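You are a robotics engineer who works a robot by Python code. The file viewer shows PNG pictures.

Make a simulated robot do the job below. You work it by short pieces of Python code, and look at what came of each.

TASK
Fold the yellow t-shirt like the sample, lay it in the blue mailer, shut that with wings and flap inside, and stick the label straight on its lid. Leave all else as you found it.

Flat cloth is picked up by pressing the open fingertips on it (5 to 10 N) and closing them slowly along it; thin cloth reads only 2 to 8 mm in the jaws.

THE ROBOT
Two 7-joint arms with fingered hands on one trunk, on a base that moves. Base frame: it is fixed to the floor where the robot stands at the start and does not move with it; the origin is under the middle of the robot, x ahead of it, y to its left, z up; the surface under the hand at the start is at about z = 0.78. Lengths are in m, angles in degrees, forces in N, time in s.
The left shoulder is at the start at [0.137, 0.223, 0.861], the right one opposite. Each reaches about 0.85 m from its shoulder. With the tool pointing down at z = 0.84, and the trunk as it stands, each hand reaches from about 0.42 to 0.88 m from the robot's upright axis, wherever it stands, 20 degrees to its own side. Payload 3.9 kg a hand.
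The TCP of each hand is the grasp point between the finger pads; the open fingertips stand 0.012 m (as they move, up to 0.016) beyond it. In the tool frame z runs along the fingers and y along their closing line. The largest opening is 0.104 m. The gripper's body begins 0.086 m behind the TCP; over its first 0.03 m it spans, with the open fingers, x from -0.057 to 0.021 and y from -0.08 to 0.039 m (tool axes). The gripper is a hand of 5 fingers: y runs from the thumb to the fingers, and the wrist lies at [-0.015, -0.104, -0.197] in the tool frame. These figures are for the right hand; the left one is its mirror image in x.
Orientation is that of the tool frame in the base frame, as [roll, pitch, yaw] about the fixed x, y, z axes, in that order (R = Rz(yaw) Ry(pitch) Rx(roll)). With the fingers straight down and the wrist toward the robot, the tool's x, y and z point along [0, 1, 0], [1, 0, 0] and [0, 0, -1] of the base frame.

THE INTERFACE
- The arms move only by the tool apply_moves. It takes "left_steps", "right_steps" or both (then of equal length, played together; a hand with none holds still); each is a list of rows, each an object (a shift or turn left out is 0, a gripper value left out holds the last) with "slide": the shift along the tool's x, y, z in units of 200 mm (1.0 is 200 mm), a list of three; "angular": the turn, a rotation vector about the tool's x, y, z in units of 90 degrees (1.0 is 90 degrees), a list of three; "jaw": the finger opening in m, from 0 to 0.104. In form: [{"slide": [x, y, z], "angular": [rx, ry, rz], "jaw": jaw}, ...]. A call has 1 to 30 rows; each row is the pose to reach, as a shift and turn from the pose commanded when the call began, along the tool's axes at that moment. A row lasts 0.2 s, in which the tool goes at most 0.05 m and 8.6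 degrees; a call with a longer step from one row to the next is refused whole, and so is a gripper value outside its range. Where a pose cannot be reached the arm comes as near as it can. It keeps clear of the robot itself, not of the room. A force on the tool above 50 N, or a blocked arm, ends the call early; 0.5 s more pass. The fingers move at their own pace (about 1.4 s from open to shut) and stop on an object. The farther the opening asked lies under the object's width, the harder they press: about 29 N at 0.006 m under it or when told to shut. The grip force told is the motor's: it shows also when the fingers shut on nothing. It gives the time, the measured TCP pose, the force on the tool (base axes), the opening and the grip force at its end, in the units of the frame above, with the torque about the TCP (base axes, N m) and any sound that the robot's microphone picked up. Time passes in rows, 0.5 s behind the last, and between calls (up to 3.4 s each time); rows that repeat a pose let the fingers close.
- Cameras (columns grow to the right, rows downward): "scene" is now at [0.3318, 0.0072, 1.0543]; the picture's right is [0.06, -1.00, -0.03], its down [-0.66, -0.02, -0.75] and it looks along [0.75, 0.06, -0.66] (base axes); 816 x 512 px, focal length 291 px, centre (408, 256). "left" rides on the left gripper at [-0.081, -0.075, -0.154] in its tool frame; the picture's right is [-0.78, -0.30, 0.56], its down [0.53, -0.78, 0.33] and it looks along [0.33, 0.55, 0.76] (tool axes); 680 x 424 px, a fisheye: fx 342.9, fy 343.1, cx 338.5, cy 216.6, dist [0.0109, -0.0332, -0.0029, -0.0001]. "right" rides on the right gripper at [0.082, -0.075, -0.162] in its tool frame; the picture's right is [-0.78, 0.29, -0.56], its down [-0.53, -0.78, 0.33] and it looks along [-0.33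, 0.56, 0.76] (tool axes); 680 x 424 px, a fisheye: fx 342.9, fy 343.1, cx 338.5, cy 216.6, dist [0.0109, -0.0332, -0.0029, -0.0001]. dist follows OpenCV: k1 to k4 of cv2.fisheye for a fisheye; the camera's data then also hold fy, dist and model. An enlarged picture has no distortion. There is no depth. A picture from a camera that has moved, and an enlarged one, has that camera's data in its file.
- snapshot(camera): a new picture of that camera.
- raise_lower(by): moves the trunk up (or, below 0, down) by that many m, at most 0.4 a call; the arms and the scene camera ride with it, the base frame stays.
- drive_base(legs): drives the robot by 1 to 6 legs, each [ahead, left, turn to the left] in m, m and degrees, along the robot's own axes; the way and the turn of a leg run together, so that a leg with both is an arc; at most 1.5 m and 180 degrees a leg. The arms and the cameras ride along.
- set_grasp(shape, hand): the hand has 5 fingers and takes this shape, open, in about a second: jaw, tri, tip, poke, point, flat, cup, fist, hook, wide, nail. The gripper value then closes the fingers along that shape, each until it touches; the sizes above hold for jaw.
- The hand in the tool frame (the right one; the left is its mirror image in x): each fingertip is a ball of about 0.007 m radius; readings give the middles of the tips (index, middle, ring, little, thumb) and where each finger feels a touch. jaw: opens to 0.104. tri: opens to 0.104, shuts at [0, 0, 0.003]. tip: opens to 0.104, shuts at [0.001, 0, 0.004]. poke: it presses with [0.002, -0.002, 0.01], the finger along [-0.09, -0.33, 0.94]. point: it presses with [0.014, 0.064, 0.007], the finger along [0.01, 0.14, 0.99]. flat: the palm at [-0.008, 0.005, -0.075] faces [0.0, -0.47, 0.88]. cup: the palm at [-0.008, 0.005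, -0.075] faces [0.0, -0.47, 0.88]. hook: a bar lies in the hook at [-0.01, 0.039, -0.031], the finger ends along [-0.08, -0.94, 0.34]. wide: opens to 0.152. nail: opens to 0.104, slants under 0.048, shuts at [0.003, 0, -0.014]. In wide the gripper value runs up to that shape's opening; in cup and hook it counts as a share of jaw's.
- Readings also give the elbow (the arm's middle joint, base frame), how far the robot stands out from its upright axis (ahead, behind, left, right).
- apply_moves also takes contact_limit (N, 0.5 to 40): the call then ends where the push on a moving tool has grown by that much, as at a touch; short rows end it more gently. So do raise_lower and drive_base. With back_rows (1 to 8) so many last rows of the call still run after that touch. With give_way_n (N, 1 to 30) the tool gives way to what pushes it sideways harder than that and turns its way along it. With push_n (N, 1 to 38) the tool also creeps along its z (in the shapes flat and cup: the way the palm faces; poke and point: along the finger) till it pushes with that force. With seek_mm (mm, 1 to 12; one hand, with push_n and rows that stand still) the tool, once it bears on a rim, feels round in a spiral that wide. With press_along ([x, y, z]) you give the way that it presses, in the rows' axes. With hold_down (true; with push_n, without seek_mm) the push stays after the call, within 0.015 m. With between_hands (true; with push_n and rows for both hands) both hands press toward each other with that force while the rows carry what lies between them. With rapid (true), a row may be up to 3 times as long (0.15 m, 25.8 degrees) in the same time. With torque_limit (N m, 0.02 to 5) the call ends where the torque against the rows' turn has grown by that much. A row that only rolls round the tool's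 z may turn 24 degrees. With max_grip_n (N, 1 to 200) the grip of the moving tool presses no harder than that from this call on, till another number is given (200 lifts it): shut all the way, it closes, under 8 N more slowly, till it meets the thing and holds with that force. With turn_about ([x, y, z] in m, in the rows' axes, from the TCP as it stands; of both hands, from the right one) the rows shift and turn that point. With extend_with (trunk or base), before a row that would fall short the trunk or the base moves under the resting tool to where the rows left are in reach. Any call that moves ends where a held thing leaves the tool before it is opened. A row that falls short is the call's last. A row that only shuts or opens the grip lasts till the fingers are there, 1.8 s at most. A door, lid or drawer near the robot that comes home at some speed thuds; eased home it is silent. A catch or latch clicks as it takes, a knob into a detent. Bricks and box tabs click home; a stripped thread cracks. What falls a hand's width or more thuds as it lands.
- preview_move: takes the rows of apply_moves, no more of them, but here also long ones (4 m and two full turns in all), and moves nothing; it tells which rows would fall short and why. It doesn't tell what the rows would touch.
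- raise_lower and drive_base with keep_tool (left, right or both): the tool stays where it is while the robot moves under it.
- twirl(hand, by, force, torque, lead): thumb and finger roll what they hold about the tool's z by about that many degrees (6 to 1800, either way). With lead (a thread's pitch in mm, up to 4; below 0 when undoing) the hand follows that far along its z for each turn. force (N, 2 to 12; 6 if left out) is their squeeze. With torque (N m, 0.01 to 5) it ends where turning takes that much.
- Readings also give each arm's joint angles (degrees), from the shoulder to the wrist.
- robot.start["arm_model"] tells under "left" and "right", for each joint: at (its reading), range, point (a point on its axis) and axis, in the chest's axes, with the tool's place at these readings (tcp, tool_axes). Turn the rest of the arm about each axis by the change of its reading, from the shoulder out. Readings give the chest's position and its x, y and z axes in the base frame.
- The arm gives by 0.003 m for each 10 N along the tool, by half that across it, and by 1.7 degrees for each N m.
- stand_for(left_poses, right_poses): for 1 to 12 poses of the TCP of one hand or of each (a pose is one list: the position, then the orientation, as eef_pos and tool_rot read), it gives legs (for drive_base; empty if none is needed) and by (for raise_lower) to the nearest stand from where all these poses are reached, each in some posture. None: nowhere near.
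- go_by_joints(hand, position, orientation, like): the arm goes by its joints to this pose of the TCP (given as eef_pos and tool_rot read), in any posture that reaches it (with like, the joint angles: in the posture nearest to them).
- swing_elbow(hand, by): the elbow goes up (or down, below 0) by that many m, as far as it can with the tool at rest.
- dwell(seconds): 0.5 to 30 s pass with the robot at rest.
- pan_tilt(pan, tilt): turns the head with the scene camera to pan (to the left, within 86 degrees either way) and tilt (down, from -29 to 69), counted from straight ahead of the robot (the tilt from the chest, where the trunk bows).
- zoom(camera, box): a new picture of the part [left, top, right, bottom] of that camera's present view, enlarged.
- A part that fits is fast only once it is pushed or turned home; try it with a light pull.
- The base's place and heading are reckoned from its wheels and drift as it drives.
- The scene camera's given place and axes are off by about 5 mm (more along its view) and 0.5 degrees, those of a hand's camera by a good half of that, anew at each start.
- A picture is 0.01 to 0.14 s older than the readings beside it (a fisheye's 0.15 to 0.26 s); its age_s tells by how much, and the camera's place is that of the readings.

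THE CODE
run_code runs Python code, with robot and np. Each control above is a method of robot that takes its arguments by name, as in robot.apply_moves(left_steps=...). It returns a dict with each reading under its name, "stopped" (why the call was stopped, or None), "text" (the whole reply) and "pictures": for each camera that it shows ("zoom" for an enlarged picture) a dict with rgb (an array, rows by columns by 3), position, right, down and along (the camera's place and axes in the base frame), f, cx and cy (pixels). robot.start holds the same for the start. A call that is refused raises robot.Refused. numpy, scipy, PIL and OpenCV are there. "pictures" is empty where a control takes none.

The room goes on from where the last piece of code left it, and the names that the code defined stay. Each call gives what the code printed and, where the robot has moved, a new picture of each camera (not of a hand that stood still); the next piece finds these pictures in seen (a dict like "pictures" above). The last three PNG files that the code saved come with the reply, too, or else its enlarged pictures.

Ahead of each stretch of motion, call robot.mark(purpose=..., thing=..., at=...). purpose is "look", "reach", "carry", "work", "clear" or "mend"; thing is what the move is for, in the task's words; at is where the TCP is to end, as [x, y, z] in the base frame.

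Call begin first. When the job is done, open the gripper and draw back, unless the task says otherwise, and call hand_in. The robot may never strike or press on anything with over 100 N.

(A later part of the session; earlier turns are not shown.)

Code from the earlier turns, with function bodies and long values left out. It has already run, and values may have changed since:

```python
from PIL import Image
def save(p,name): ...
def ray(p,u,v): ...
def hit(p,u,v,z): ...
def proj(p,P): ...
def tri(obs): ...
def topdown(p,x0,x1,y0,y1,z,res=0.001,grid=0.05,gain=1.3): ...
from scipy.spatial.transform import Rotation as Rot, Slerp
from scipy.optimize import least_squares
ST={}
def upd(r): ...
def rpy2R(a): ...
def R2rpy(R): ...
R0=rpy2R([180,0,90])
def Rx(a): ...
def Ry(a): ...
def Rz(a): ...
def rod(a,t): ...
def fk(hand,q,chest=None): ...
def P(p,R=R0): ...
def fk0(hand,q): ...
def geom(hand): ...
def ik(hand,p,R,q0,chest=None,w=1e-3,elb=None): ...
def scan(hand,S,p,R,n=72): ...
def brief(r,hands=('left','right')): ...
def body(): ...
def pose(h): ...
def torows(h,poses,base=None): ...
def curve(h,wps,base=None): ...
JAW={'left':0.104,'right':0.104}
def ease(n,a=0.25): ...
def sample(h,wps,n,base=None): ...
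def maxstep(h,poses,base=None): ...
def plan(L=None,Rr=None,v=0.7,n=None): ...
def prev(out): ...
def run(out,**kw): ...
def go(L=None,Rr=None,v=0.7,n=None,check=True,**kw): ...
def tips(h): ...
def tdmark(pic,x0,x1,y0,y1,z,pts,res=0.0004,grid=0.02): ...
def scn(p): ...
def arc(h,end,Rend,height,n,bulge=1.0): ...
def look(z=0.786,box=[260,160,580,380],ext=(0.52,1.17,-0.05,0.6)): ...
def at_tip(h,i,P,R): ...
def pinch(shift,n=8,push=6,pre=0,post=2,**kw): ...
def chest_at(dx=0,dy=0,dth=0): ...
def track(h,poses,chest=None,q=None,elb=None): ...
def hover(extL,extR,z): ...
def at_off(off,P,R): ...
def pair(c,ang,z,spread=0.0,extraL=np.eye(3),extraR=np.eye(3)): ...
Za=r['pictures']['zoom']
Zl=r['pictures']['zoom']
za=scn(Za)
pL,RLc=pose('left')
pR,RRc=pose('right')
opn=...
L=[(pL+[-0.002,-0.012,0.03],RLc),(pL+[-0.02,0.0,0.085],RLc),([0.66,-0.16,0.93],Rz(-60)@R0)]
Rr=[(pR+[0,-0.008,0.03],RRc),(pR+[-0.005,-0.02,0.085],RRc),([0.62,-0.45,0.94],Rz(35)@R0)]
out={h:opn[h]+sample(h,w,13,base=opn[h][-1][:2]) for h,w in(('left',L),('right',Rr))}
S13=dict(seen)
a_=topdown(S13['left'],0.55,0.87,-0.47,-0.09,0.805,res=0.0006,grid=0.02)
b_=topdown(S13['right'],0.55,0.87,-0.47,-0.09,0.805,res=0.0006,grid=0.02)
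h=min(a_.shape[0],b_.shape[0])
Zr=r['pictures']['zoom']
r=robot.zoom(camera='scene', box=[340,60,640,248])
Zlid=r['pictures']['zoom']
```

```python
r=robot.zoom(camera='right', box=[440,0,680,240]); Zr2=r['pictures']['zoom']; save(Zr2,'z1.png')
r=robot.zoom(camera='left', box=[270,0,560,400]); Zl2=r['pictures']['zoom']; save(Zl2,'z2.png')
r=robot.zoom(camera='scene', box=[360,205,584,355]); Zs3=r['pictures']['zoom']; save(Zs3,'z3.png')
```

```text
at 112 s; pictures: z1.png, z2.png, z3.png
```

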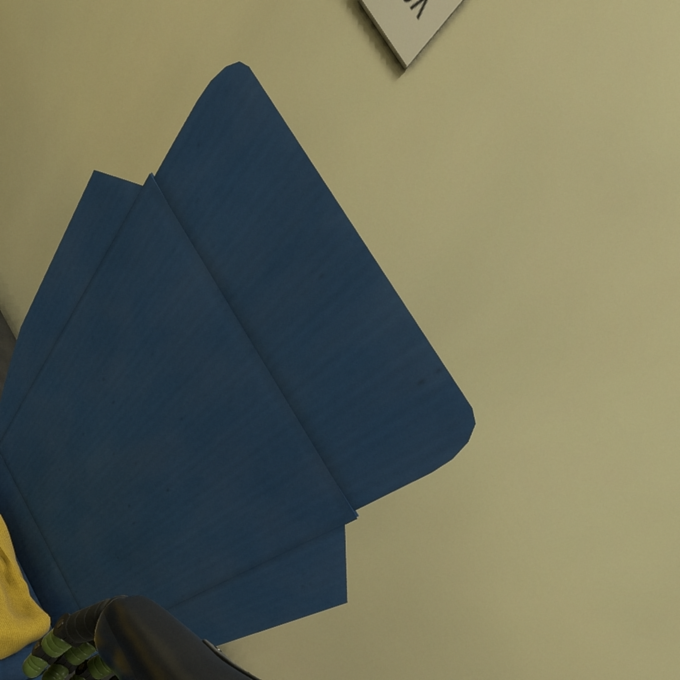

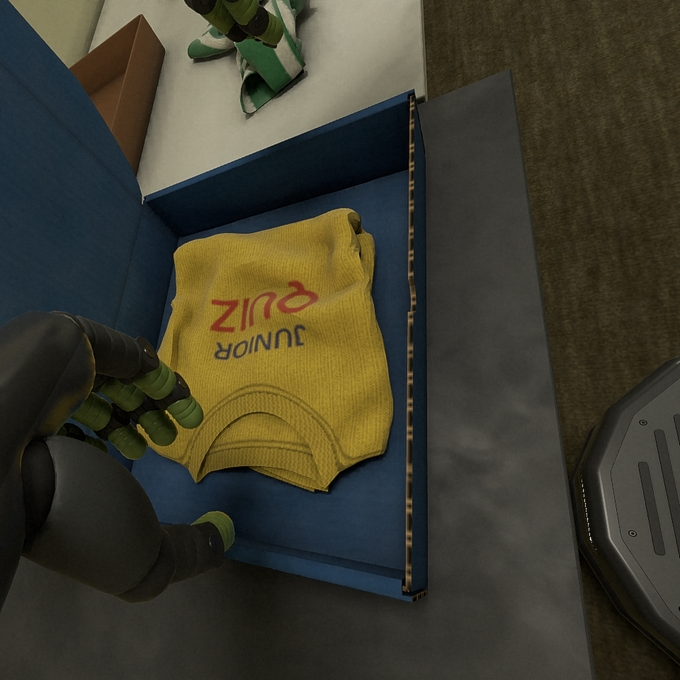

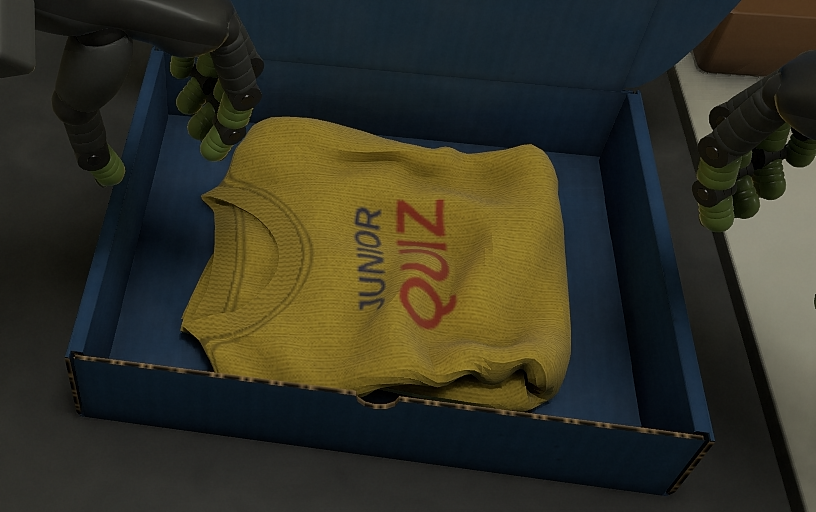

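```python
def corr(p,c):
    """camera correction c=(dt in camera axes, rotvec in camera axes)"""
    q=dict(p); A=np.array([p['right'],p['down'],p['along']]).T
    B=A@Rot.from_rotvec(c[3:6]).as_matrix()
    q['position']=np.array(p['position'])+A@c[:3]; q['right'],q['down'],q['along']=B.T
    return q
obs={
'ncp':[('right',Zr,217,191),('left',Zl2,329,492),('scene',Zs3,181,326)],
'fcp':[('right',Zr,411,205),('left',Zl2,196,483),('scene',Zs3,202,197)],
'FL':[('left',Zl2,405,590),('scene',Zs3,76,355),('right',S13['right'],116,17)],
'FR':[('left',Zl2,412,97),('scene',Zs3,705,436),('right',S13['right'],213,319)],
'BL':[('right',Zr,527,89),('scene',Zs3,165,53)],
'BR':[('left',Zl2,146,203),('scene',Zs3,627,95)],
'fBL':[('right',Zr,489,168),('scene',Zs3,168,114)],
'fBR':[('left',Zl2,178,238),('scene',Zs3,600,156)],
'lidL':[('scene',Zlid,157,138),('right',Zr2,151,174)],
'lidR':[('scene',Zlid,653,160),('right',Zr2,357,516)],
'wL':[('scene',Zlid,82,174),('right',Zr2,94,171)],
'wR':[('scene',Zlid,727,208),('right',Zr2,347,602)],
'rL':[('scene',Zlid,158,149),('right',Zr2,143,185)],
'rR':[('scene',Zlid,651,172),('right',Zr2,345,524)]}
known=[('scene',Zs3,110,171,tips('left')[4]),('scene',Zs3,214,147,tips('left')[0]),('scene',Zs3,715,217,tips('right')[0]),
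       ('left',Zl2,214,531,tips('left')[4]),('left',Zl2,187,413,tips('left')[0])]
names=list(obs); X0=np.array([tri([(p,u,v) for _,p,u,v in obs[n]])[0] for n in names])
cams=['scene','left','right']
def res(x):
    C={c:x[6*i:6*i+6] for i,c in enumerate(cams)}; X=x[18:].reshape(-1,3); e=[]
    for n,Xi in zip(names,X):
        for c,p,u,v in obs[n]: e+=list((proj(corr(p,C[c]),Xi)-[u,v])/1.5)
        if n[0]=='f' and n[1]=='B': e.append((Xi[2]-0.783)/0.0015)
    for c,p,u,v,Xi in known: e+=list((proj(corr(p,C[c]),Xi)-[u,v])/3.0)
    for c in cams:
        s=1 if c=='scene' else 0.55
        e+=list(C[c][:3]/(np.array([0.004,0.004,0.007])*s))+list(C[c][3:]/(np.radians(0.5)*s))
    zs=[X[names.index(n)][2] for n in('FL','FR','BL','BR')]; e+=list((np.array(zs)-np.mean(zs))/0.001)
    return np.array(e)
s=least_squares(res,np.r_[np.zeros(18),X0.ravel()]); CAL={c:s.x[6*i:6*i+6] for i,c in enumerate(cams)}
print('rms',np.sqrt(np.mean(s.fun**2)))
for c in cams: print(c,CAL[c][:3]*1000,np.degrees(CAL[c][3:]))
BX={n:x for n,x in zip(names,s.x[18:].reshape(-1,3))}
for n in names: print(n,BX[n])
def cs(p): return corr(p,CAL['scene'])
def cl(p): return corr(p,CAL['left'])
def cr(p): return corr(p,CAL['right'])
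```

```text
rms 0.5384594534878089
scene [ -1.2526   1.778  -16.4146] [-0.2911  0.005   0.18  ]
left [ 0.8679 -2.1065 -1.8543] [ 0.4087 -0.0418 -0.0422]
right [-0.1385  0.1142  2.7851] [ 0.0376 -0.2836 -0.1226]
ncp [ 0.6405 -0.1685  0.7984]
fcp [ 0.7543 -0.1682  0.7872]
FL [ 0.5862 -0.1205  0.8452]
FR [ 0.5735 -0.4383  0.8457]
BL [ 0.8334 -0.1333  0.8462]
BR [ 0.8218 -0.4431  0.8455]
fBL [ 0.8368 -0.1336  0.7825]
fBR [ 0.8257 -0.4439  0.7831]
lidL [ 0.8415 -0.1369  1.0934]
lidR [ 0.8282 -0.4409  1.0937]
wL [ 0.8428 -0.0834  1.0675]
wR [ 0.8251 -0.4943  1.0677]
rL [ 0.8393 -0.1374  1.0871]
rR [ 0.8273 -0.4422  1.087 ]
at 112 s; pictures: none, as the robot has not moved
```

```python
yawB=-2.2; ex=Rz(yawB)@np.array([1.,0,0]); ey=Rz(yawB)@np.array([0,1.,0]); ez=np.array([0,0,1.])
H=np.array([0.830,-0.2888,0.8455])
def lidax(al):
    t=np.radians(al); return -ex*np.cos(t)+ez*np.sin(t), -ex*np.sin(t)-ez*np.cos(t)   # s (along lid), n (inner normal)
def wingpose(h,u,n,psi,s=0.18,al=91):
    sv,nv=lidax(al); uv=ey*(1 if h=='left' else -1)
    p=H+sv*s+uv*(0.151+u)+nv*n
    t=np.radians(psi); w=np.cos(t)*uv+np.sin(t)*nv; m=np.sin(t)*uv-np.cos(t)*nv
    return p,np.array([np.cross(m,-w),m,-w]).T
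def fingerpose(h,fu,fn,psi,jaw,**k):
    """pose that puts the index/middle fingertip centres at (fu,fn)"""
    p,R=wingpose(h,fu,fn,psi,**k); return p-R@np.array([0,jaw/2+0.0075,0.004]),R,jaw
for h in('left','right'):
    seq=[fingerpose(h,0.10,-0.005,45,0.05),fingerpose(h,0.041,-0.013,45,0.05),fingerpose(h,0.026,0.03,65,0.0),fingerpose(h,-0.0155,0.038,50,0.035)]
    track(h,[x[:2] for x in seq])
    out=plan(**{'L' if h=='left' else 'Rr':seq},v=0.9); r=robot.preview_move(**{h+'_steps':torows(h,out[h])}); print(len(out[h]),r['text'].split('\n')[0])
```

```text
left [ 0.821 -0.057  1.026] err 0.000 0.0 [ 103.   56. -110.  110.  164.   47.   21.] elb [0.43 0.24 1.1 ] wr [0.61 0.02 1.01]
left [ 0.827 -0.117  1.026] err 0.002 1.7 [ 113.   42. -125.  108.  164.   56.   33.] elb [0.47 0.19 1.14] wr [ 0.62 -0.04  1.01]
left [ 0.803 -0.116  1.026] err 0.000 0.0 [ 71.  36. -72. 114. 164.  84. -10.] elb [0.48 0.16 0.97] wr [ 0.58 -0.12  1.01]
left [ 0.781 -0.168  1.026] err 0.000 0.0 [ 52.  29. -49. 118. 164.  66. -31.] elb [0.44 0.13 0.89] wr [ 0.56 -0.11  1.02]
28 every row is in reach
right [ 0.803 -0.519  1.026] err 0.000 0.0 [  32.   23.    4.  110. -152.   46.  -91.] elb [ 0.36 -0.59  0.82] wr [ 0.59 -0.58  1.01]
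right [ 0.814 -0.46   1.026] err 0.000 0.0 [  34.   14.   -1.  111. -163.   48.  -89.] elb [ 0.38 -0.54  0.81] wr [ 0.6  -0.52  1.01]
right [ 0.79  -0.459  1.026] err 0.015 11.6 [  32.  -23.   23.  116. -164.   43. -131.] elb [ 0.36 -0.34  0.81] wr [ 0.57 -0.49  0.98]
right [ 0.771 -0.406  1.026] err 0.007 5.3 [  30.  -23.   17.  121. -164.   54. -127.] elb [ 0.36 -0.34  0.81] wr [ 0.56 -0.47  1.  ]
27 right hand would fall short: row 21, 22, 23, 24, 25, 26, 27 (row 21: joint 5 at its end (1 is at the shoulder); short by 0.007 m and 7.0 degrees; another posture of the arm reaches the last pose; with extend_with the robot looks for a place from which the rows are in reach)
at 112 s; pictures: scene
```

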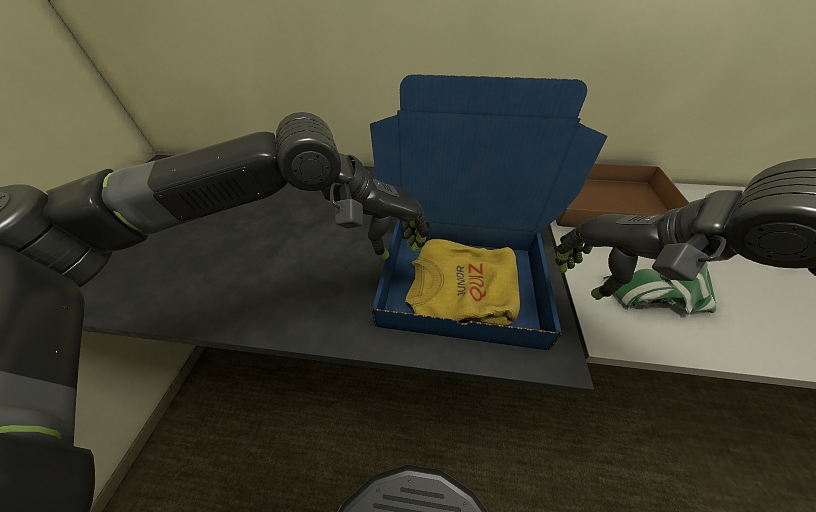

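```python
def fpose(h,fu,fn,psi,jaw,tau,s=0.185,al=91):
    """index/middle tips (mean) at (fu,fn); fingers dip by tau"""
    p,R=wingpose(h,fu,fn,psi,s,al); sg=1 if h=='left' else -1
    R=R@Ry(sg*tau)
    return p-R@np.array([sg*0.0025,jaw/2+0.0075,0.004]),R,jaw
for tau in(20,30,40,50):
  for h in('left','right'):
    seq=[fpose(h,0.10,-0.005,45,0.05,tau),fpose(h,0.039,-0.013,45,0.05,tau),fpose(h,0.024,0.03,65,0.0,tau),fpose(h,-0.0155,0.036,50,0.035,tau)]
    out=plan(**{'L' if h=='left' else 'Rr':seq},v=0.9); r=robot.preview_move(**{h+'_steps':torows(h,out[h])}); print(tau,h,seq[1][1][:,2],len(out[h]),r['text'].split('\n')[0][:150])
tau=40
for h in('left','right'):
    seq=[fpose(h,0.10,-0.005,45,0.05,tau),fpose(h,0.039,-0.013,45,0.05,tau),fpose(h,0.024,0.03,65,0.0,tau),fpose(h,-0.0155,0.036,50,0.035,tau)]
    track(h,[x[:2] for x in seq])
```

```text
20 left [ 0.6324 -0.6892 -0.3536] 27 every row is in reach
20 right [ 0.6834  0.6387 -0.3536] 25 every row is in reach
30 left [ 0.5796 -0.6351 -0.5106] 27 every row is in reach
30 right [ 0.6266  0.5888 -0.5106] 25 every row is in reach
40 left [ 0.5092 -0.5616 -0.6521] 26 every row is in reach
40 right [ 0.5508  0.5209 -0.6521] 22 every row is in reach
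50 left [ 0.4233 -0.4711 -0.7739] 26 every row is in reach
50 right [ 0.4582  0.4373 -0.7739] 24 every row is in reach
left [ 0.823 -0.059  1.035] err 0.000 0.0 [ 85.  46. -61. 104.  42. -74. 114.] elb [0.46 0.21 1.04] wr [ 0.64 -0.01  1.15]
left [ 0.829 -0.121  1.035] err 0.000 0.0 [ 87.  37. -63. 101.  37. -78. 118.] elb [0.5  0.17 1.04] wr [ 0.64 -0.07  1.15]
left [ 0.805 -0.119  1.036] err 0.000 0.0 [  89.   29.  -67.  104.   28. -102.  136.] elb [0.52 0.13 1.05] wr [ 0.62 -0.14  1.15]
left [ 0.785 -0.17   1.036] err 0.000 0.0 [ 88.  30. -65. 109.  32. -93. 130.] elb [0.52 0.13 1.04] wr [ 0.6  -0.14  1.15]
right [ 0.806 -0.517  1.035] err 0.000 0.0 [  97.   61.  -77.  105. -130.   62.  -65.] elb [ 0.39 -0.74  1.09] wr [ 0.62 -0.55  1.15]
right [ 0.816 -0.456  1.035] err 0.000 0.0 [  98.   52.  -78.  104. -134.   68.  -59.] elb [ 0.43 -0.71  1.09] wr [ 0.63 -0.49  1.15]
right [ 0.792 -0.456  1.036] err 0.000 0.0 [ 100.   45.  -80.  110. -142.   93.  -38.] elb [ 0.46 -0.68  1.1 ] wr [ 0.61 -0.42  1.15]
right [ 0.776 -0.404  1.036] err 0.000 0.0 [  99.   46.  -78.  114. -139.   83.  -45.] elb [ 0.45 -0.69  1.09] wr [ 0.59 -0.42  1.15]
at 112 s; pictures: scene
```

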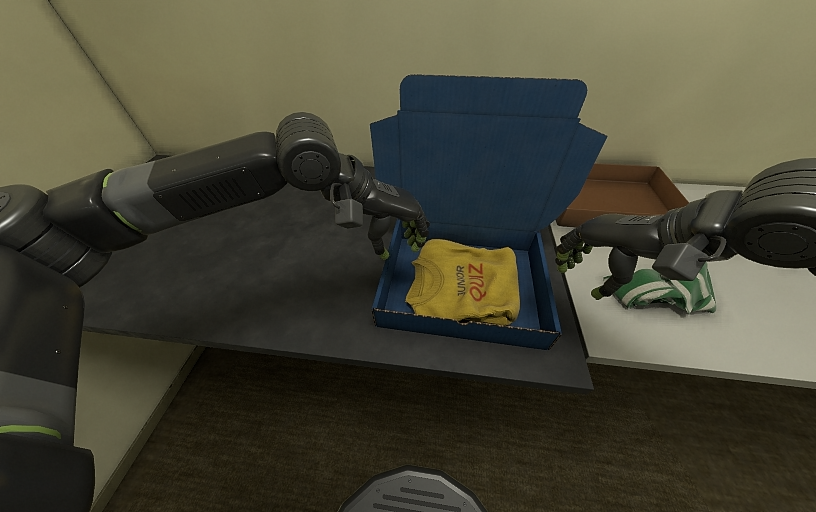

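```python
tau=30
W={h:[fpose(h,0.095,0.07,40,0.05,tau),fpose(h,0.092,-0.008,45,0.05,tau),fpose(h,0.065,-0.017,45,0.05,tau),fpose(h,0.036,-0.015,45,0.05,tau)] for h in('left','right')}
robot.mark(purpose='reach', thing='wings of the blue mailer', at=[float(x) for x in W['left'][-1][0]])
r=go(L=W['left'],Rr=W['right'],v=0.85)
if r is not None:
    print(tips('left'),tips('right'))
    r=robot.zoom(camera='scene', box=[320,40,660,253]); save(r['pictures']['zoom'],'z1.png')
```

```text
t 117.6 stopped: None
  left [0.831, -0.1204, 1.0352] [-178.2, 59.2, 134.7] F [1.8, 1.3, 1.4] gap 0.0492 grip 0.0 elb [0.481, 0.193, 1.059] q [90.5, 42.6, -73.4, 105.9, 32.5, -67.4, 133.7]
  right [0.8171, -0.456, 1.0344] [-178.5, -58.9, 41.3] F [-0.2, -4.6, -0.7] gap 0.0492 grip 0.1 elb [0.413, -0.723, 1.095] q [100.2, 56.7, -85.8, 108.9, -142.1, 57.6, -44.3]
  * left_touch: [[-0.0098, 0.0349, -0.0388], -, -, [0.0419, 0.0336, -0.0093], -]
  * right_touch: [-, -, [-0.0267, 0.0319, 0.0019], -, -]
  * left joints allow a turn about the tool's z of: [360.0, -90.0]
  * right joints allow a turn about the tool's z of: [360.0, -30.0]
[[ 0.8591 -0.1032  1.0369]
 [ 0.8524 -0.0971  1.024 ]
 [ 0.8447 -0.0874  1.0104]
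 [ 0.835  -0.0726  1.0039]
 [ 0.8087 -0.1447  1.0338]] [[ 0.8429 -0.4741  1.037 ]
 [ 0.836  -0.4808  1.0222]
 [ 0.8309 -0.4924  1.0102]
 [ 0.8166 -0.5029  1.0033]
 [ 0.7968 -0.4295  1.0334]]
at 118 s; pictures: scene, right, left, z1.png
```

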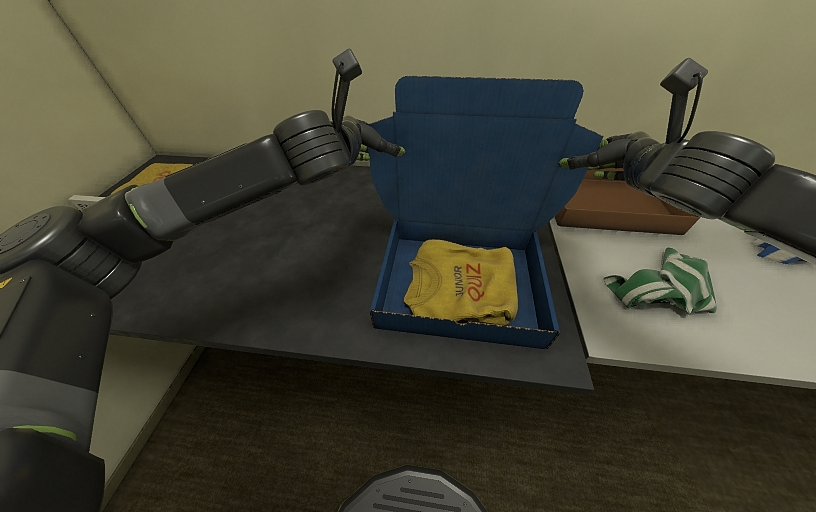

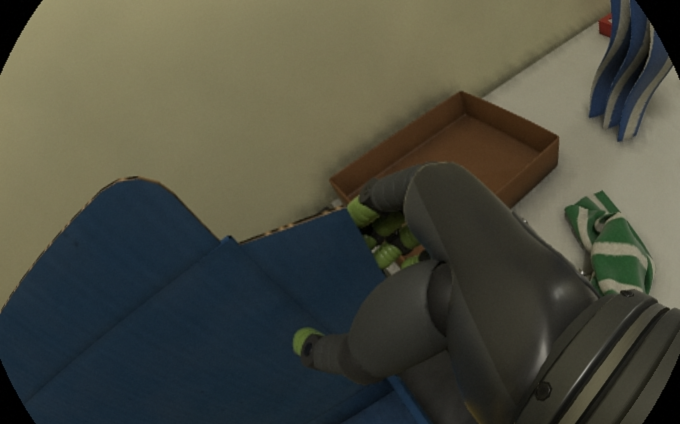

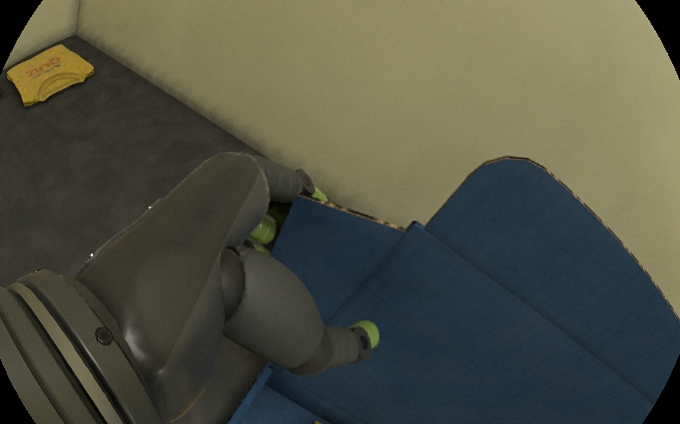

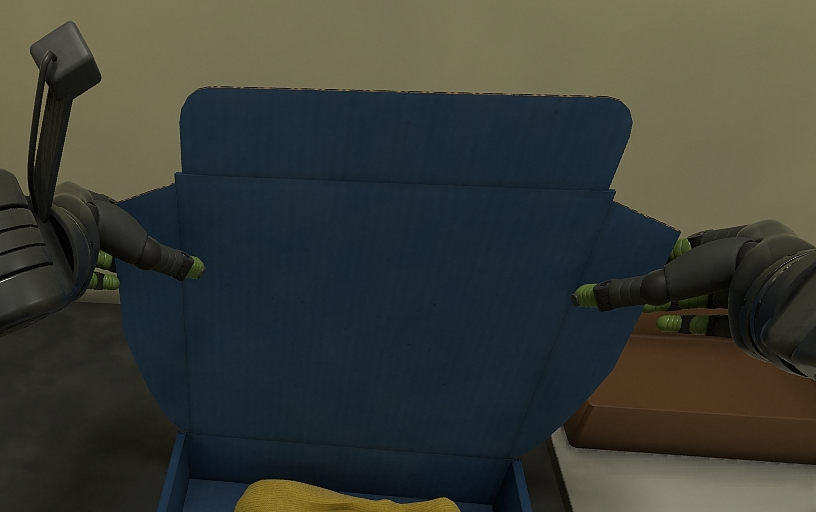

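```python
H=H+np.array([0,0.006,0])
def arcpt(phi,r=0.034,off=0.009):
    t=np.radians(phi); return r*np.cos(t)+off*np.sin(t), r*np.sin(t)-off*np.cos(t)
out={}
for h,u0 in(('left',0.030),('right',0.042)):
    seq=[]
    for k,j in zip((0.3,0.6,0.85,1,1),(0.042,0.034,0.026,0.018,0.011)):
        seq.append(fpose(h,u0+(0.042-u0)*k,-0.015+0.005*k,45,j,tau))
    for phi,psi,j in((12,47,0.006),(26,50,0.0),(38,54,0.0),(48,59,0.0),(57,64,0.0),(64,68,0.0)):
        seq.append(fpose(h,*arcpt(phi,0.034+0.006*max(0,1-phi/40)),psi,max(j,0.003),tau)[:2]+(j,))
    out[h]=seq
print([maxstep(h,out[h]) for h in out]); r=prev(out)
if 'every row is in reach' in r['text']:
    robot.mark(purpose='work', thing='wings of the blue mailer (fold inward)', at=[float(x) for x in out['left'][-1][0]])
    r=run(out,max_grip_n=8,contact_limit=14)
    print(tips('left'),tips('right'))
    r=robot.zoom(camera='scene', box=[320,40,660,253]); save(r['pictures']['zoom'],'z1.png')
```

```text
[np.float64(0.5813953488372096), np.float64(0.5813953488372094)]
preview: every row is in reach
left fingertips at the last pose, as now bent (base frame): [[0.826, -0.092, 1.038], [0.818, -0.088, 1.023], [0.808, -0.082, 1.011], [0.793, -0.071, 1.004], [0.796, -0.149, 1.034]]
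right fingertips at the last pose, as now bent (base frame): [[0.812, -0.473, 1.038], [0.804, -0.477, 1.024], [0.794, -0.485, 1.011], [0.776, -0.489, 1.004], [0.786, -0.414, 1.034]]
t 120.8 stopped: None
  left [0.8071, -0.1143, 1.0344] [-179.8, 59.2, 155.7] F [-0.6, 6.6, 0.4] gap 0.0169 grip 8.0 elb [0.512, 0.148, 1.064] q [92.3, 33.3, -76.5, 109.6, 22.8, -97.6, 151.1]
  right [0.7949, -0.4497, 1.0347] [-178.4, -59.3, 18.5] F [0.1, -7.7, 0.0] gap 0.0117 grip 8.4 elb [0.457, -0.684, 1.104] q [101.7, 46.2, -87.7, 114.3, -150.4, 90.3, -23.0]
  * left_touch: [[-0.009, 0.0248, -0.0343], [0.0135, 0.0101, -0.0005], [0.029, 0.0188, -0.0026], -, [-0.0007, -0.0033, 0.0035]]
  * right_touch: [[0.0078, 0.0208, -0.0341], [-0.012, 0.0078, 0.0021], -, -, [0.0023, -0.0023, 0.0043]]
  * left joints allow a turn about the tool's z of: [360.0, -50.0]
  * right joints allow a turn about the tool's z of: [240.0, -20.0]
[[ 0.8165 -0.105   1.0386]
 [ 0.8102 -0.099   1.0239]
 [ 0.8038 -0.0893  1.0109]
 [ 0.7835 -0.0897  1.0041]
 [ 0.804  -0.1202  1.0336]] [[ 0.8024 -0.4549  1.0382]
 [ 0.7976 -0.462   1.0222]
 [ 0.7906 -0.4779  1.0108]
 [ 0.7676 -0.4685  1.0042]
 [ 0.7935 -0.4434  1.0345]]
at 121 s; pictures: scene, right, left, z1.png
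```

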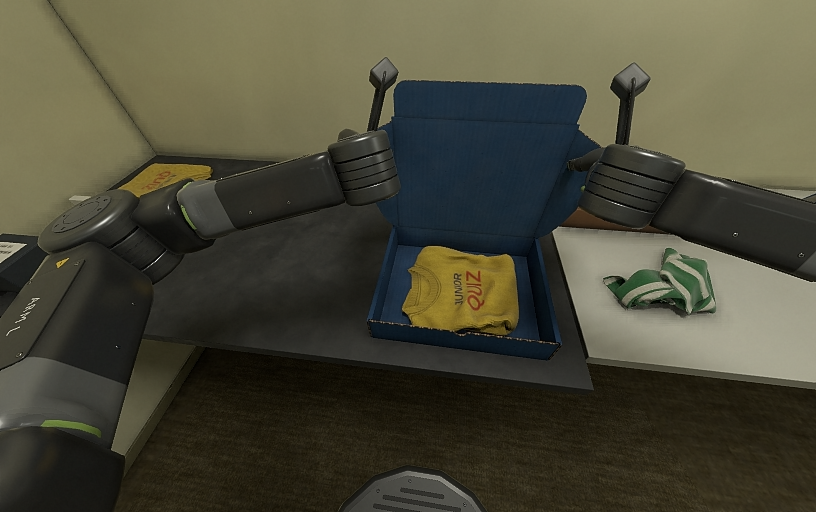

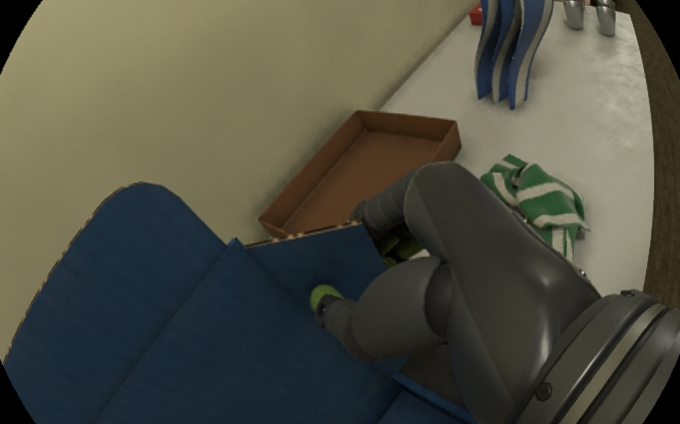

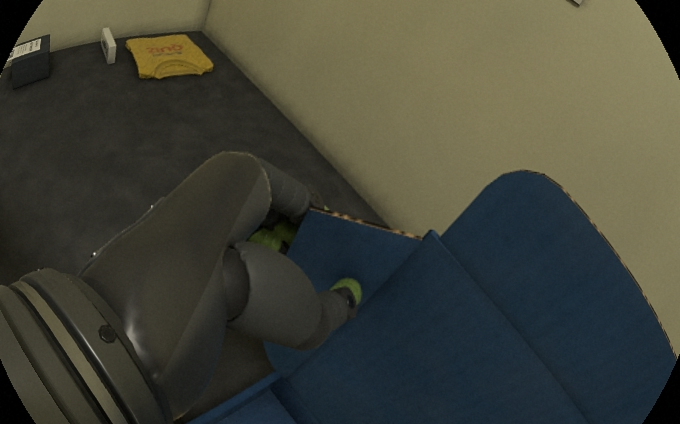

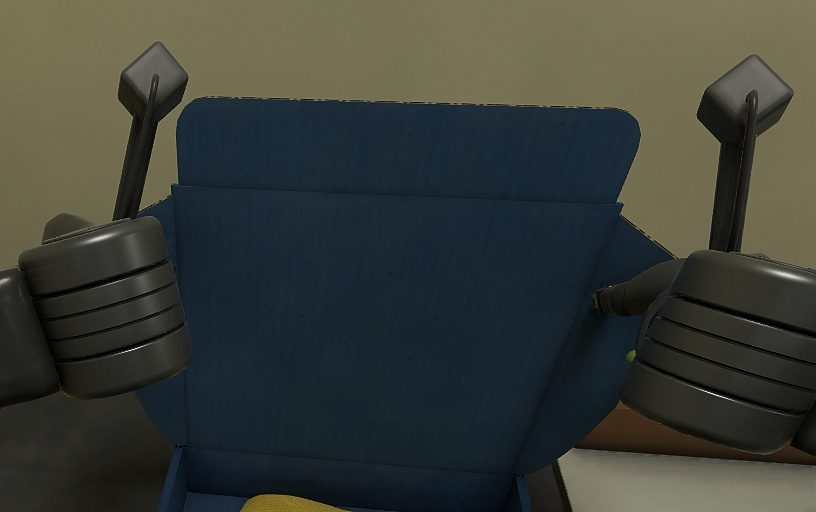

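```python
zs=cs(r['pictures']['zoom']); L_=cl(seen['left']); R_=cr(seen['right']); s_=cs(seen['scene'])
lidL=tri([(zs,172,184),(L_,433,231)]); lidR=tri([(zs,623,204),(R_,236,239)]); print(lidL,lidR)
wl=hit(L_,310,208,1.0675); wr=hit(R_,362,223,1.0675); print('wing corners',wl,wr)
rl=hit(L_,421,238,1.087); rr=hit(R_,245,246,1.087); print('roots',rl,rr)
for w_,r_ in((wl,lidL[0]),(wr,lidR[0])):
    d=w_-r_; print('angle',np.degrees(np.arctan2(-d@ex,abs(d@ey))),np.hypot(d[0],d[1]))
print('hinge',hit(zs,186,447,0.8455),hit(zs,519,475,0.8455),'front',hit(s_,370,320,0.8455),hit(s_,558,345,0.8455))
print(ST['left_torque'],ST['right_torque'])
```

```text
(array([ 0.8216, -0.1301,  1.0923]), [0.0011572823787566583, 0.0011572823787566427]) (array([ 0.806 , -0.4338,  1.0945]), [0.0005734586613321076, 0.000573458661331902])
wing corners [ 0.7953 -0.0819  1.0675] [ 0.7754 -0.4763  1.0675]
roots [ 0.8186 -0.1296  1.087 ] [ 0.8081 -0.4344  1.087 ]
angle 30.827475647462673 0.05496467932456964
angle 33.51454708463169 0.05243880844176107
hinge [ 0.8147 -0.1286  0.8455] [ 0.8069 -0.4409  0.8455] front [ 0.5636 -0.1165  0.8455] [ 0.5522 -0.4326  0.8455]
[0.0, -0.03, 0.01] [0.04, 0.02, 0.07]
at 121 s; pictures: none, as the robot has not moved
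```

```python
def turn(h,dpsi,dp):
    p,R=pose(h); sg=1 if h=='left' else -1
    return p+dp[0]*ex+dp[1]*ey*sg,Rz(sg*dpsi)@R
out={h:[turn(h,7*k,(0.003*k,-0.004*k))+(0.0,) for k in(0.2,0.4,0.6,0.8,1,1)] for h in('left','right')}
r=prev(out)
if 'every row is in reach' in r['text']:
    r=run(out,max_grip_n=24)
    print(tips('left'),tips('right'))
def wings():
    zs=robot.zoom(camera='scene', box=[320,40,660,253])['pictures']['zoom']; save(zs,'z1.png'); return zs
zs=wings()
```

```text
preview: every row is in reach
left fingertips at the last pose, as now bent (base frame): [[0.818, -0.112, 1.039], [0.811, -0.107, 1.024], [0.804, -0.098, 1.011], [0.783, -0.102, 1.005], [0.808, -0.129, 1.034]]
right fingertips at the last pose, as now bent (base frame): [[0.805, -0.449, 1.039], [0.799, -0.454, 1.024], [0.79, -0.47, 1.012], [0.768, -0.457, 1.004], [0.798, -0.435, 1.036]]
t 122.6 stopped: None
  left [0.8092, -0.1193, 1.0355] [-179.8, 59.4, 162.8] F [-0.8, 6.0, 2.7] gap 0.009 grip 23.8 elb [0.526, 0.12, 1.064] q [92.8, 27.9, -76.9, 105.8, 21.0, -105.4, 154.5]
  right [0.7975, -0.4447, 1.0354] [-179.4, -59.4, 12.5] F [-0.5, -6.8, 0.3] gap 0.0091 grip 24.3 elb [0.477, -0.66, 1.111] q [103.6, 40.8, -89.9, 111.4, -149.9, 98.3, -18.0]
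  * left_touch: [[-0.0038, 0.0055, 0.0017], [0.0123, 0.0085, 0.0002], [0.0292, 0.0136, -0.0015], -, [0.0003, 0.0022, 0.0012]]
  * right_touch: [[0.004, 0.0033, 0.0017], [-0.0122, 0.0069, 0.0015], [-0.0279, 0.0134, -0.0032], -, [0.0016, -0.0001, 0.0024]]
  * left joints allow a turn about the tool's z of: [360.0, -30.0]
  * right joints allow a turn about the tool's z of: [280.0, -30.0]
[[ 0.8159 -0.1122  1.0392]
 [ 0.8096 -0.107   1.024 ]
 [ 0.8021 -0.0976  1.0113]
 [ 0.781  -0.1012  1.0039]
 [ 0.8076 -0.1217  1.0348]] [[ 0.8045 -0.4505  1.0379]
 [ 0.7969 -0.4563  1.024 ]
 [ 0.7873 -0.465   1.013 ]
 [ 0.7682 -0.4603  1.0049]
 [ 0.7971 -0.4413  1.0355]]
at 123 s; pictures: scene, right, left, z1.png
```

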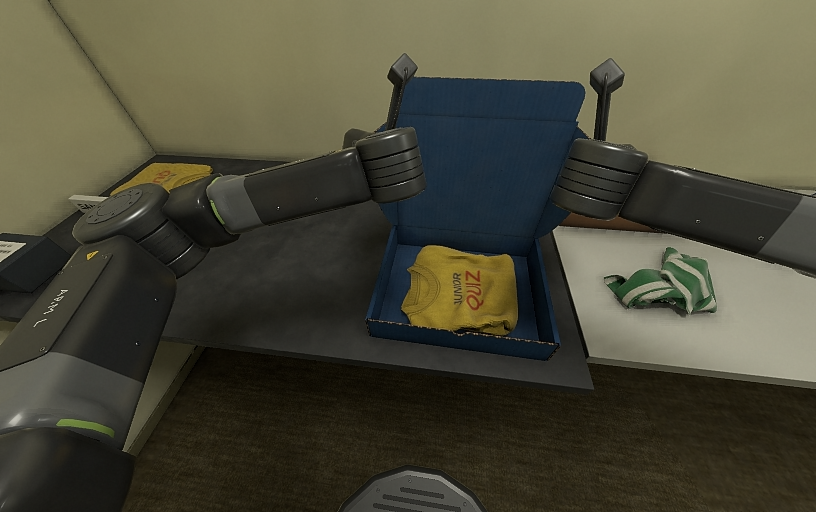

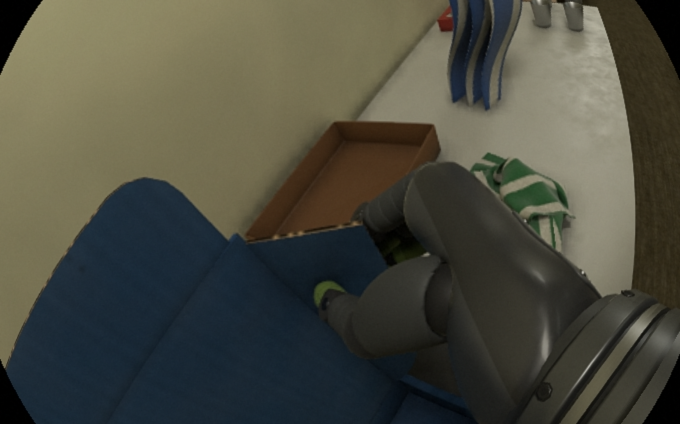

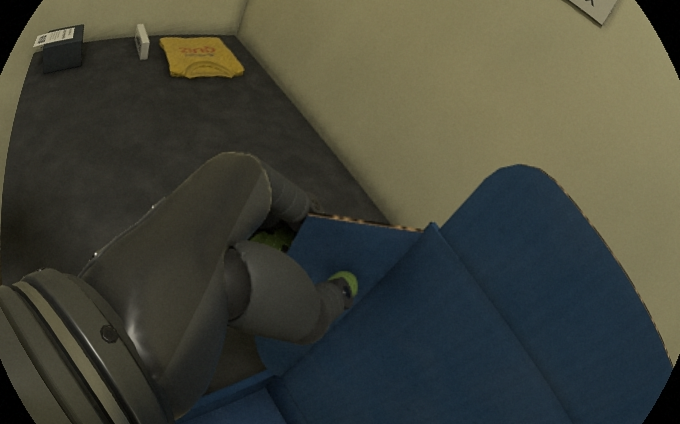

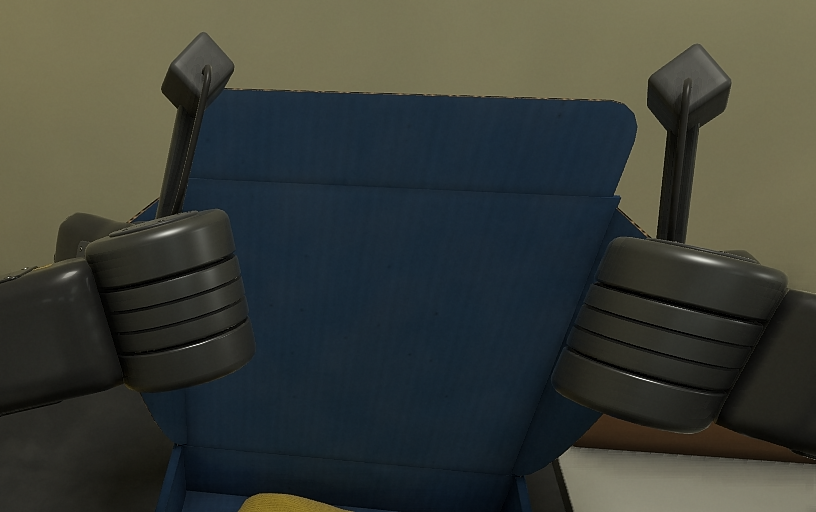

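```python
H=np.array([0.8175,-0.2825,0.8455])
out={}
for h in('left','right'):
    seq=[turn(h,0,(-0.002*k,-0.011*k))+(0.0,) for k in(0.25,0.5,0.75,1)]
    for fu,fn,psi,j in((0.0125,0.024,73,0.010),(0.012,0.029,71,0.017),(0.011,0.034,68,0.024),(0.008,0.037,65,0.03),(0.003,0.038,63,0.03),(-0.002,0.038,61,0.03),(-0.007,0.038,60,0.03),(-0.012,0.037,60,0.03),(-0.016,0.036,60,0.03)):
        seq.append(fpose(h,fu,fn,psi,j,tau))
    out[h]=seq; print(np.array([s[0] for s in seq]))
print([maxstep(h,out[h]) for h in out]); r=prev(out)
if 'every row is in reach' in r['text']:
    r=run(out,contact_limit=14)
    print(tips('left'),tips('right')); zs=wings()
```

```text
[[ 0.8086 -0.122   1.0355]
 [ 0.808  -0.1248  1.0355]
 [ 0.8074 -0.1275  1.0355]
 [ 0.8068 -0.1302  1.0355]
 [ 0.7969 -0.1294  1.0352]
 [ 0.7902 -0.1328  1.0353]
 [ 0.783  -0.1363  1.0354]
 [ 0.7777 -0.1413  1.0355]
 [ 0.7758 -0.1458  1.0355]
 [ 0.775  -0.1504  1.0355]
 [ 0.7745 -0.1551  1.0355]
 [ 0.7753 -0.1602  1.0355]
 [ 0.7762 -0.1642  1.0355]]
[[ 0.7971 -0.4419  1.0354]
 [ 0.7967 -0.4392  1.0354]
 [ 0.7963 -0.4364  1.0354]
 [ 0.7959 -0.4336  1.0354]
 [ 0.7852 -0.4336  1.0352]
 [ 0.7788 -0.4297  1.0353]
 [ 0.7719 -0.4256  1.0354]
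 [ 0.767  -0.4202  1.0355]
 [ 0.7655 -0.4156  1.0355]
 [ 0.765  -0.411   1.0355]
 [ 0.7649 -0.4062  1.0355]
 [ 0.766  -0.4012  1.0355]
 [ 0.7672 -0.3973  1.0355]]
[np.float64(0.34883720930232653), np.float64(0.34883720930232653)]
preview: every row is in reach
left fingertips at the last pose, as now bent (base frame): [[0.785, -0.162, 1.038], [0.78, -0.155, 1.023], [0.775, -0.144, 1.011], [0.754, -0.143, 1.004], [0.775, -0.17, 1.034]]
right fingertips at the last pose, as now bent (base frame): [[0.775, -0.399, 1.038], [0.77, -0.406, 1.024], [0.763, -0.417, 1.013], [0.743, -0.417, 1.005], [0.766, -0.391, 1.036]]
t 126.0 stopped: stopped in row 12 (left hand): the force on the tool changed by as much as was asked; the commanded pose now lies on the row's line, as far along as the tool got
  left [0.7772, -0.1362, 1.0349] [-175.5, 59.0, 155.1] F [0.4, 14.7, -0.5] gap 0.0324 grip 0.0 elb [0.51, 0.149, 1.057] q [90.7, 33.4, -73.9, 115.3, 24.7, -99.1, 151.3]
  right [0.7657, -0.4246, 1.0359] [-175.9, -59.3, 20.7] F [-0.6, -14.9, -0.5] gap 0.0323 grip 0.1 elb [0.451, -0.687, 1.122] q [106.5, 47.2, -92.1, 120.6, -146.9, 89.3, -19.1]
  * left_touch: [[-0.0057, 0.0285, -0.05], [0.0123, 0.0204, 0.0033], [0.0285, 0.0267, -0.0014], [0.0424, 0.0315, -0.0121], -]
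  * right_touch: [[0.0058, 0.028, -0.0499], [-0.0123, 0.0213, 0.003], [-0.028, 0.0266, 0.0002], [-0.0425, 0.0301, -0.0119], -]
  * left joints allow a turn about the tool's z of: [360.0, -40.0]
  * right joints allow a turn about the tool's z of: [240.0, -20.0]
  * stopped in row 12 (left hand): the force on the tool changed by as much as was asked; the commanded pose now lies on the row's line, as far along as the tool got
[[ 0.7934 -0.12    1.0373]
 [ 0.7877 -0.113   1.0228]
 [ 0.7789 -0.1016  1.0097]
 [ 0.7589 -0.1019  1.0021]
 [ 0.7684 -0.1575  1.0349]] [[ 0.7806 -0.4412  1.0389]
 [ 0.7736 -0.4493  1.0226]
 [ 0.7661 -0.4575  1.0108]
 [ 0.7444 -0.4577  1.002 ]
 [ 0.7581 -0.4019  1.0355]]
at 126 s; pictures: scene, right, left, z1.png
```

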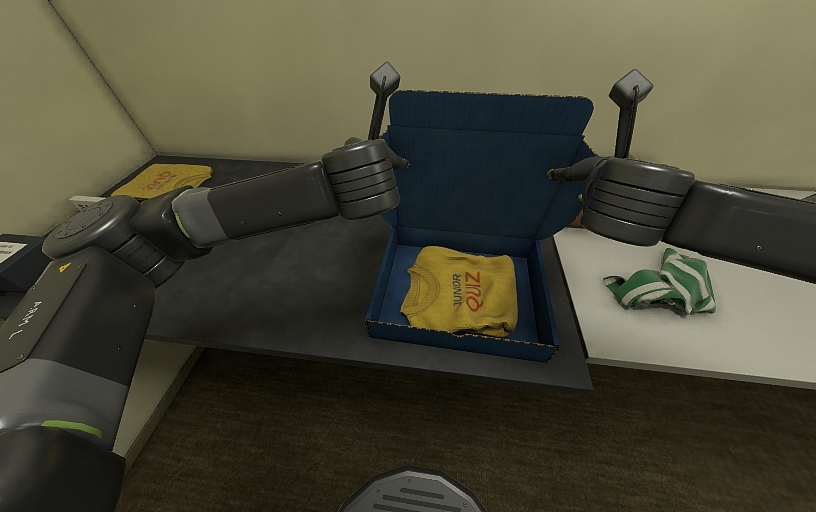

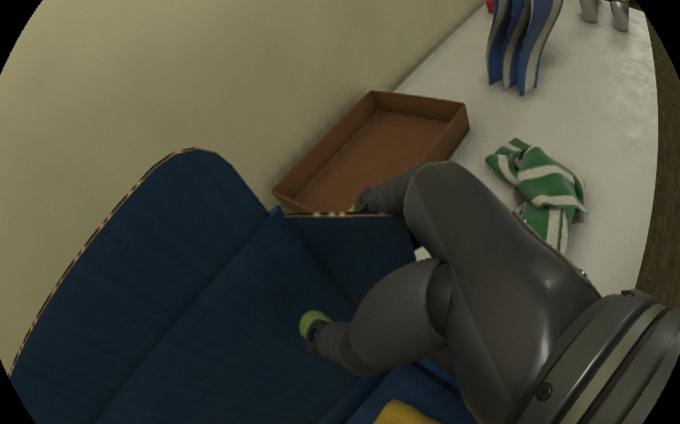

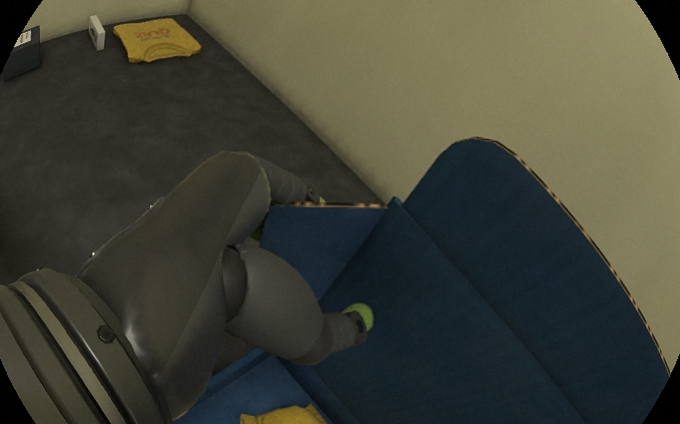

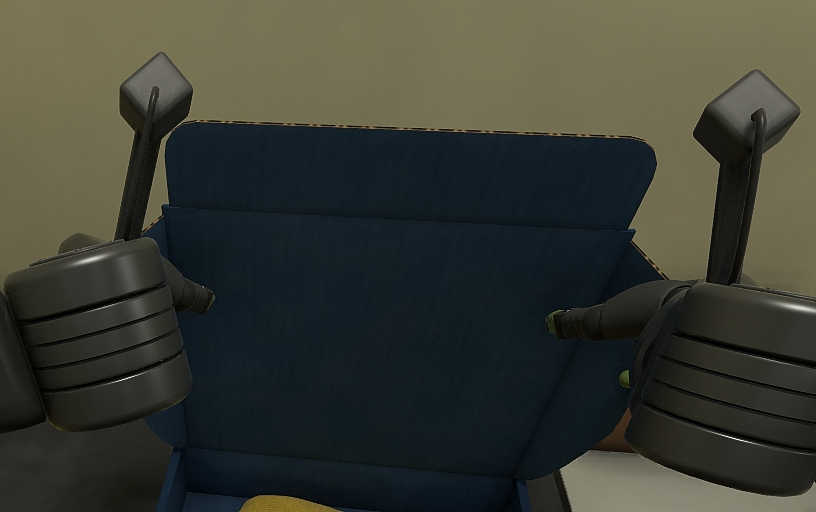

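```python
zs_=cs(zs); L_=cl(seen['left']); R_=cr(seen['right']); s_=cs(seen['scene'])
lidL=tri([(zs_,162,205),(L_,395,197)]); lidR=tri([(zs_,636,231),(R_,278,207)]); print(lidL,lidR)
print('hinge',hit(zs_,185,449,0.8455),hit(zs_,518,479,0.8455),'front',hit(s_,368,321,0.8455),hit(s_,556,347,0.8455))
wl=hit(L_,270,205,1.060); wr=hit(R_,404,215,1.060); print('wing corners',wl,wr)
for w_,r_ in((wl,lidL[0]),(wr,lidR[0])):
    d=w_-r_; print('angle',np.degrees(np.arctan2(-d@ex+0.003,abs(d@ey))),np.hypot(d[0],d[1]))
r=robot.zoom(camera='left', box=[200,120,460,380]); save(r['pictures']['zoom'],'z1.png')
r=robot.zoom(camera='right', box=[230,120,490,400]); save(r['pictures']['zoom'],'z2.png')
```

```text
(array([ 0.7955, -0.1263,  1.0886]), [0.0005015611992194042, 0.000501561199219337]) (array([ 0.7724, -0.4336,  1.0928]), [0.0010283057847250284, 0.001028305784725005])
hinge [ 0.8123 -0.1279  0.8455] [ 0.802  -0.4395  0.8455] front [ 0.5613 -0.1133  0.8455] [ 0.5483 -0.4289  0.8455]
wing corners [ 0.7563 -0.0871  1.06  ] [ 0.7379 -0.4703  1.06  ]
angle 49.33162557439345 0.055445662047762675
angle 43.474971090835574 0.05035794272603286
at 126 s; pictures: z1.png, z2.png
```

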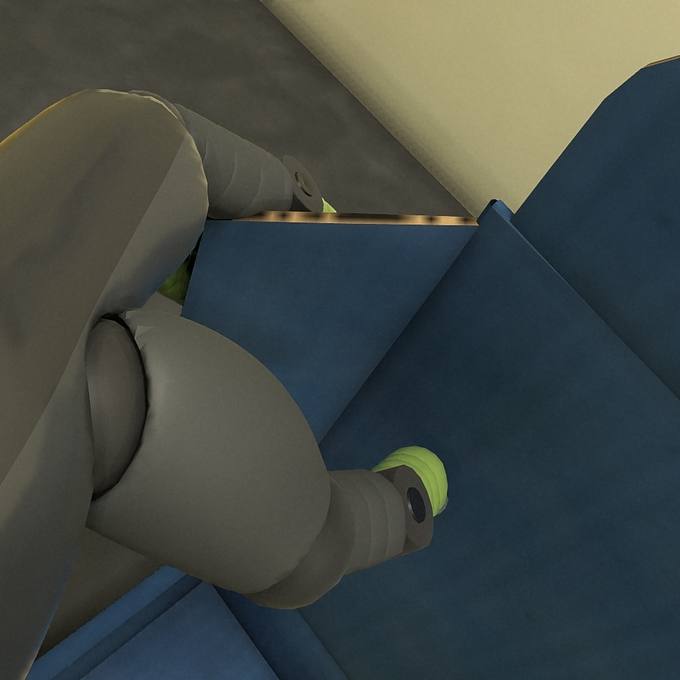

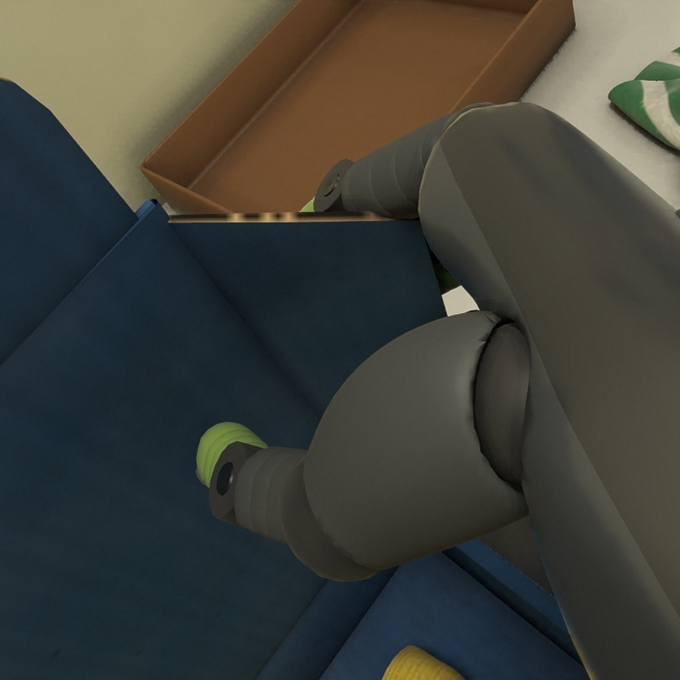

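```python
yawB=-2.6; ex=Rz(yawB)@np.array([1.,0,0]); ey=Rz(yawB)@np.array([0,1.,0])
H=np.array([0.807,-0.2818,0.8455])
def ipose(h,fu,fn,psi,jaw,tau,s=0.19,al=85):
    """index tip centre at (fu,fn)"""
    p,R=wingpose(h,fu,fn,psi,s,al); sg=1 if h=='left' else -1
    R=R@Ry(sg*tau)
    return p-R@np.array([-sg*0.006,jaw/2+0.0075,0.004]),R,jaw
W={h:[ipose(h,0.024,0.006,57,0.03,27),ipose(h,0.040,0.015,50,0.03,24)] for h in('left','right')}
robot.mark(purpose='mend', thing='wings of the blue mailer (regrip at their edges)', at=[float(x) for x in W['left'][-1][0]])
JAW.update(left=0.03,right=0.03)
r=go(L=W['left'],Rr=W['right'],v=0.4)
if r is not None:
    print(tips('left'),tips('right')); zs=wings()
```

```text
NOT RUN: right hand would fall short: row 6, 7 (row 6: joint 5 at its end (1 is at the shoulder); short by 0.007 m and 2.0 degrees; another posture of the arm reaches the last pose; with extend_with the robot looks for a place from which the rows are in reach)
left fingertips at the last pose, as now bent (base frame): [[0.784, -0.099, 1.034], [0.783, -0.091, 1.018], [0.781, -0.079, 1.004], [0.764, -0.073, 0.993], [0.752, -0.128, 1.026]]
right fingertips at the last pose, as now bent (base frame): [[0.767, -0.463, 1.034], [0.765, -0.471, 1.018], [0.763, -0.482, 1.004], [0.744, -0.488, 0.992], [0.738, -0.432, 1.026]]
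at 126 s; pictures: scene
```

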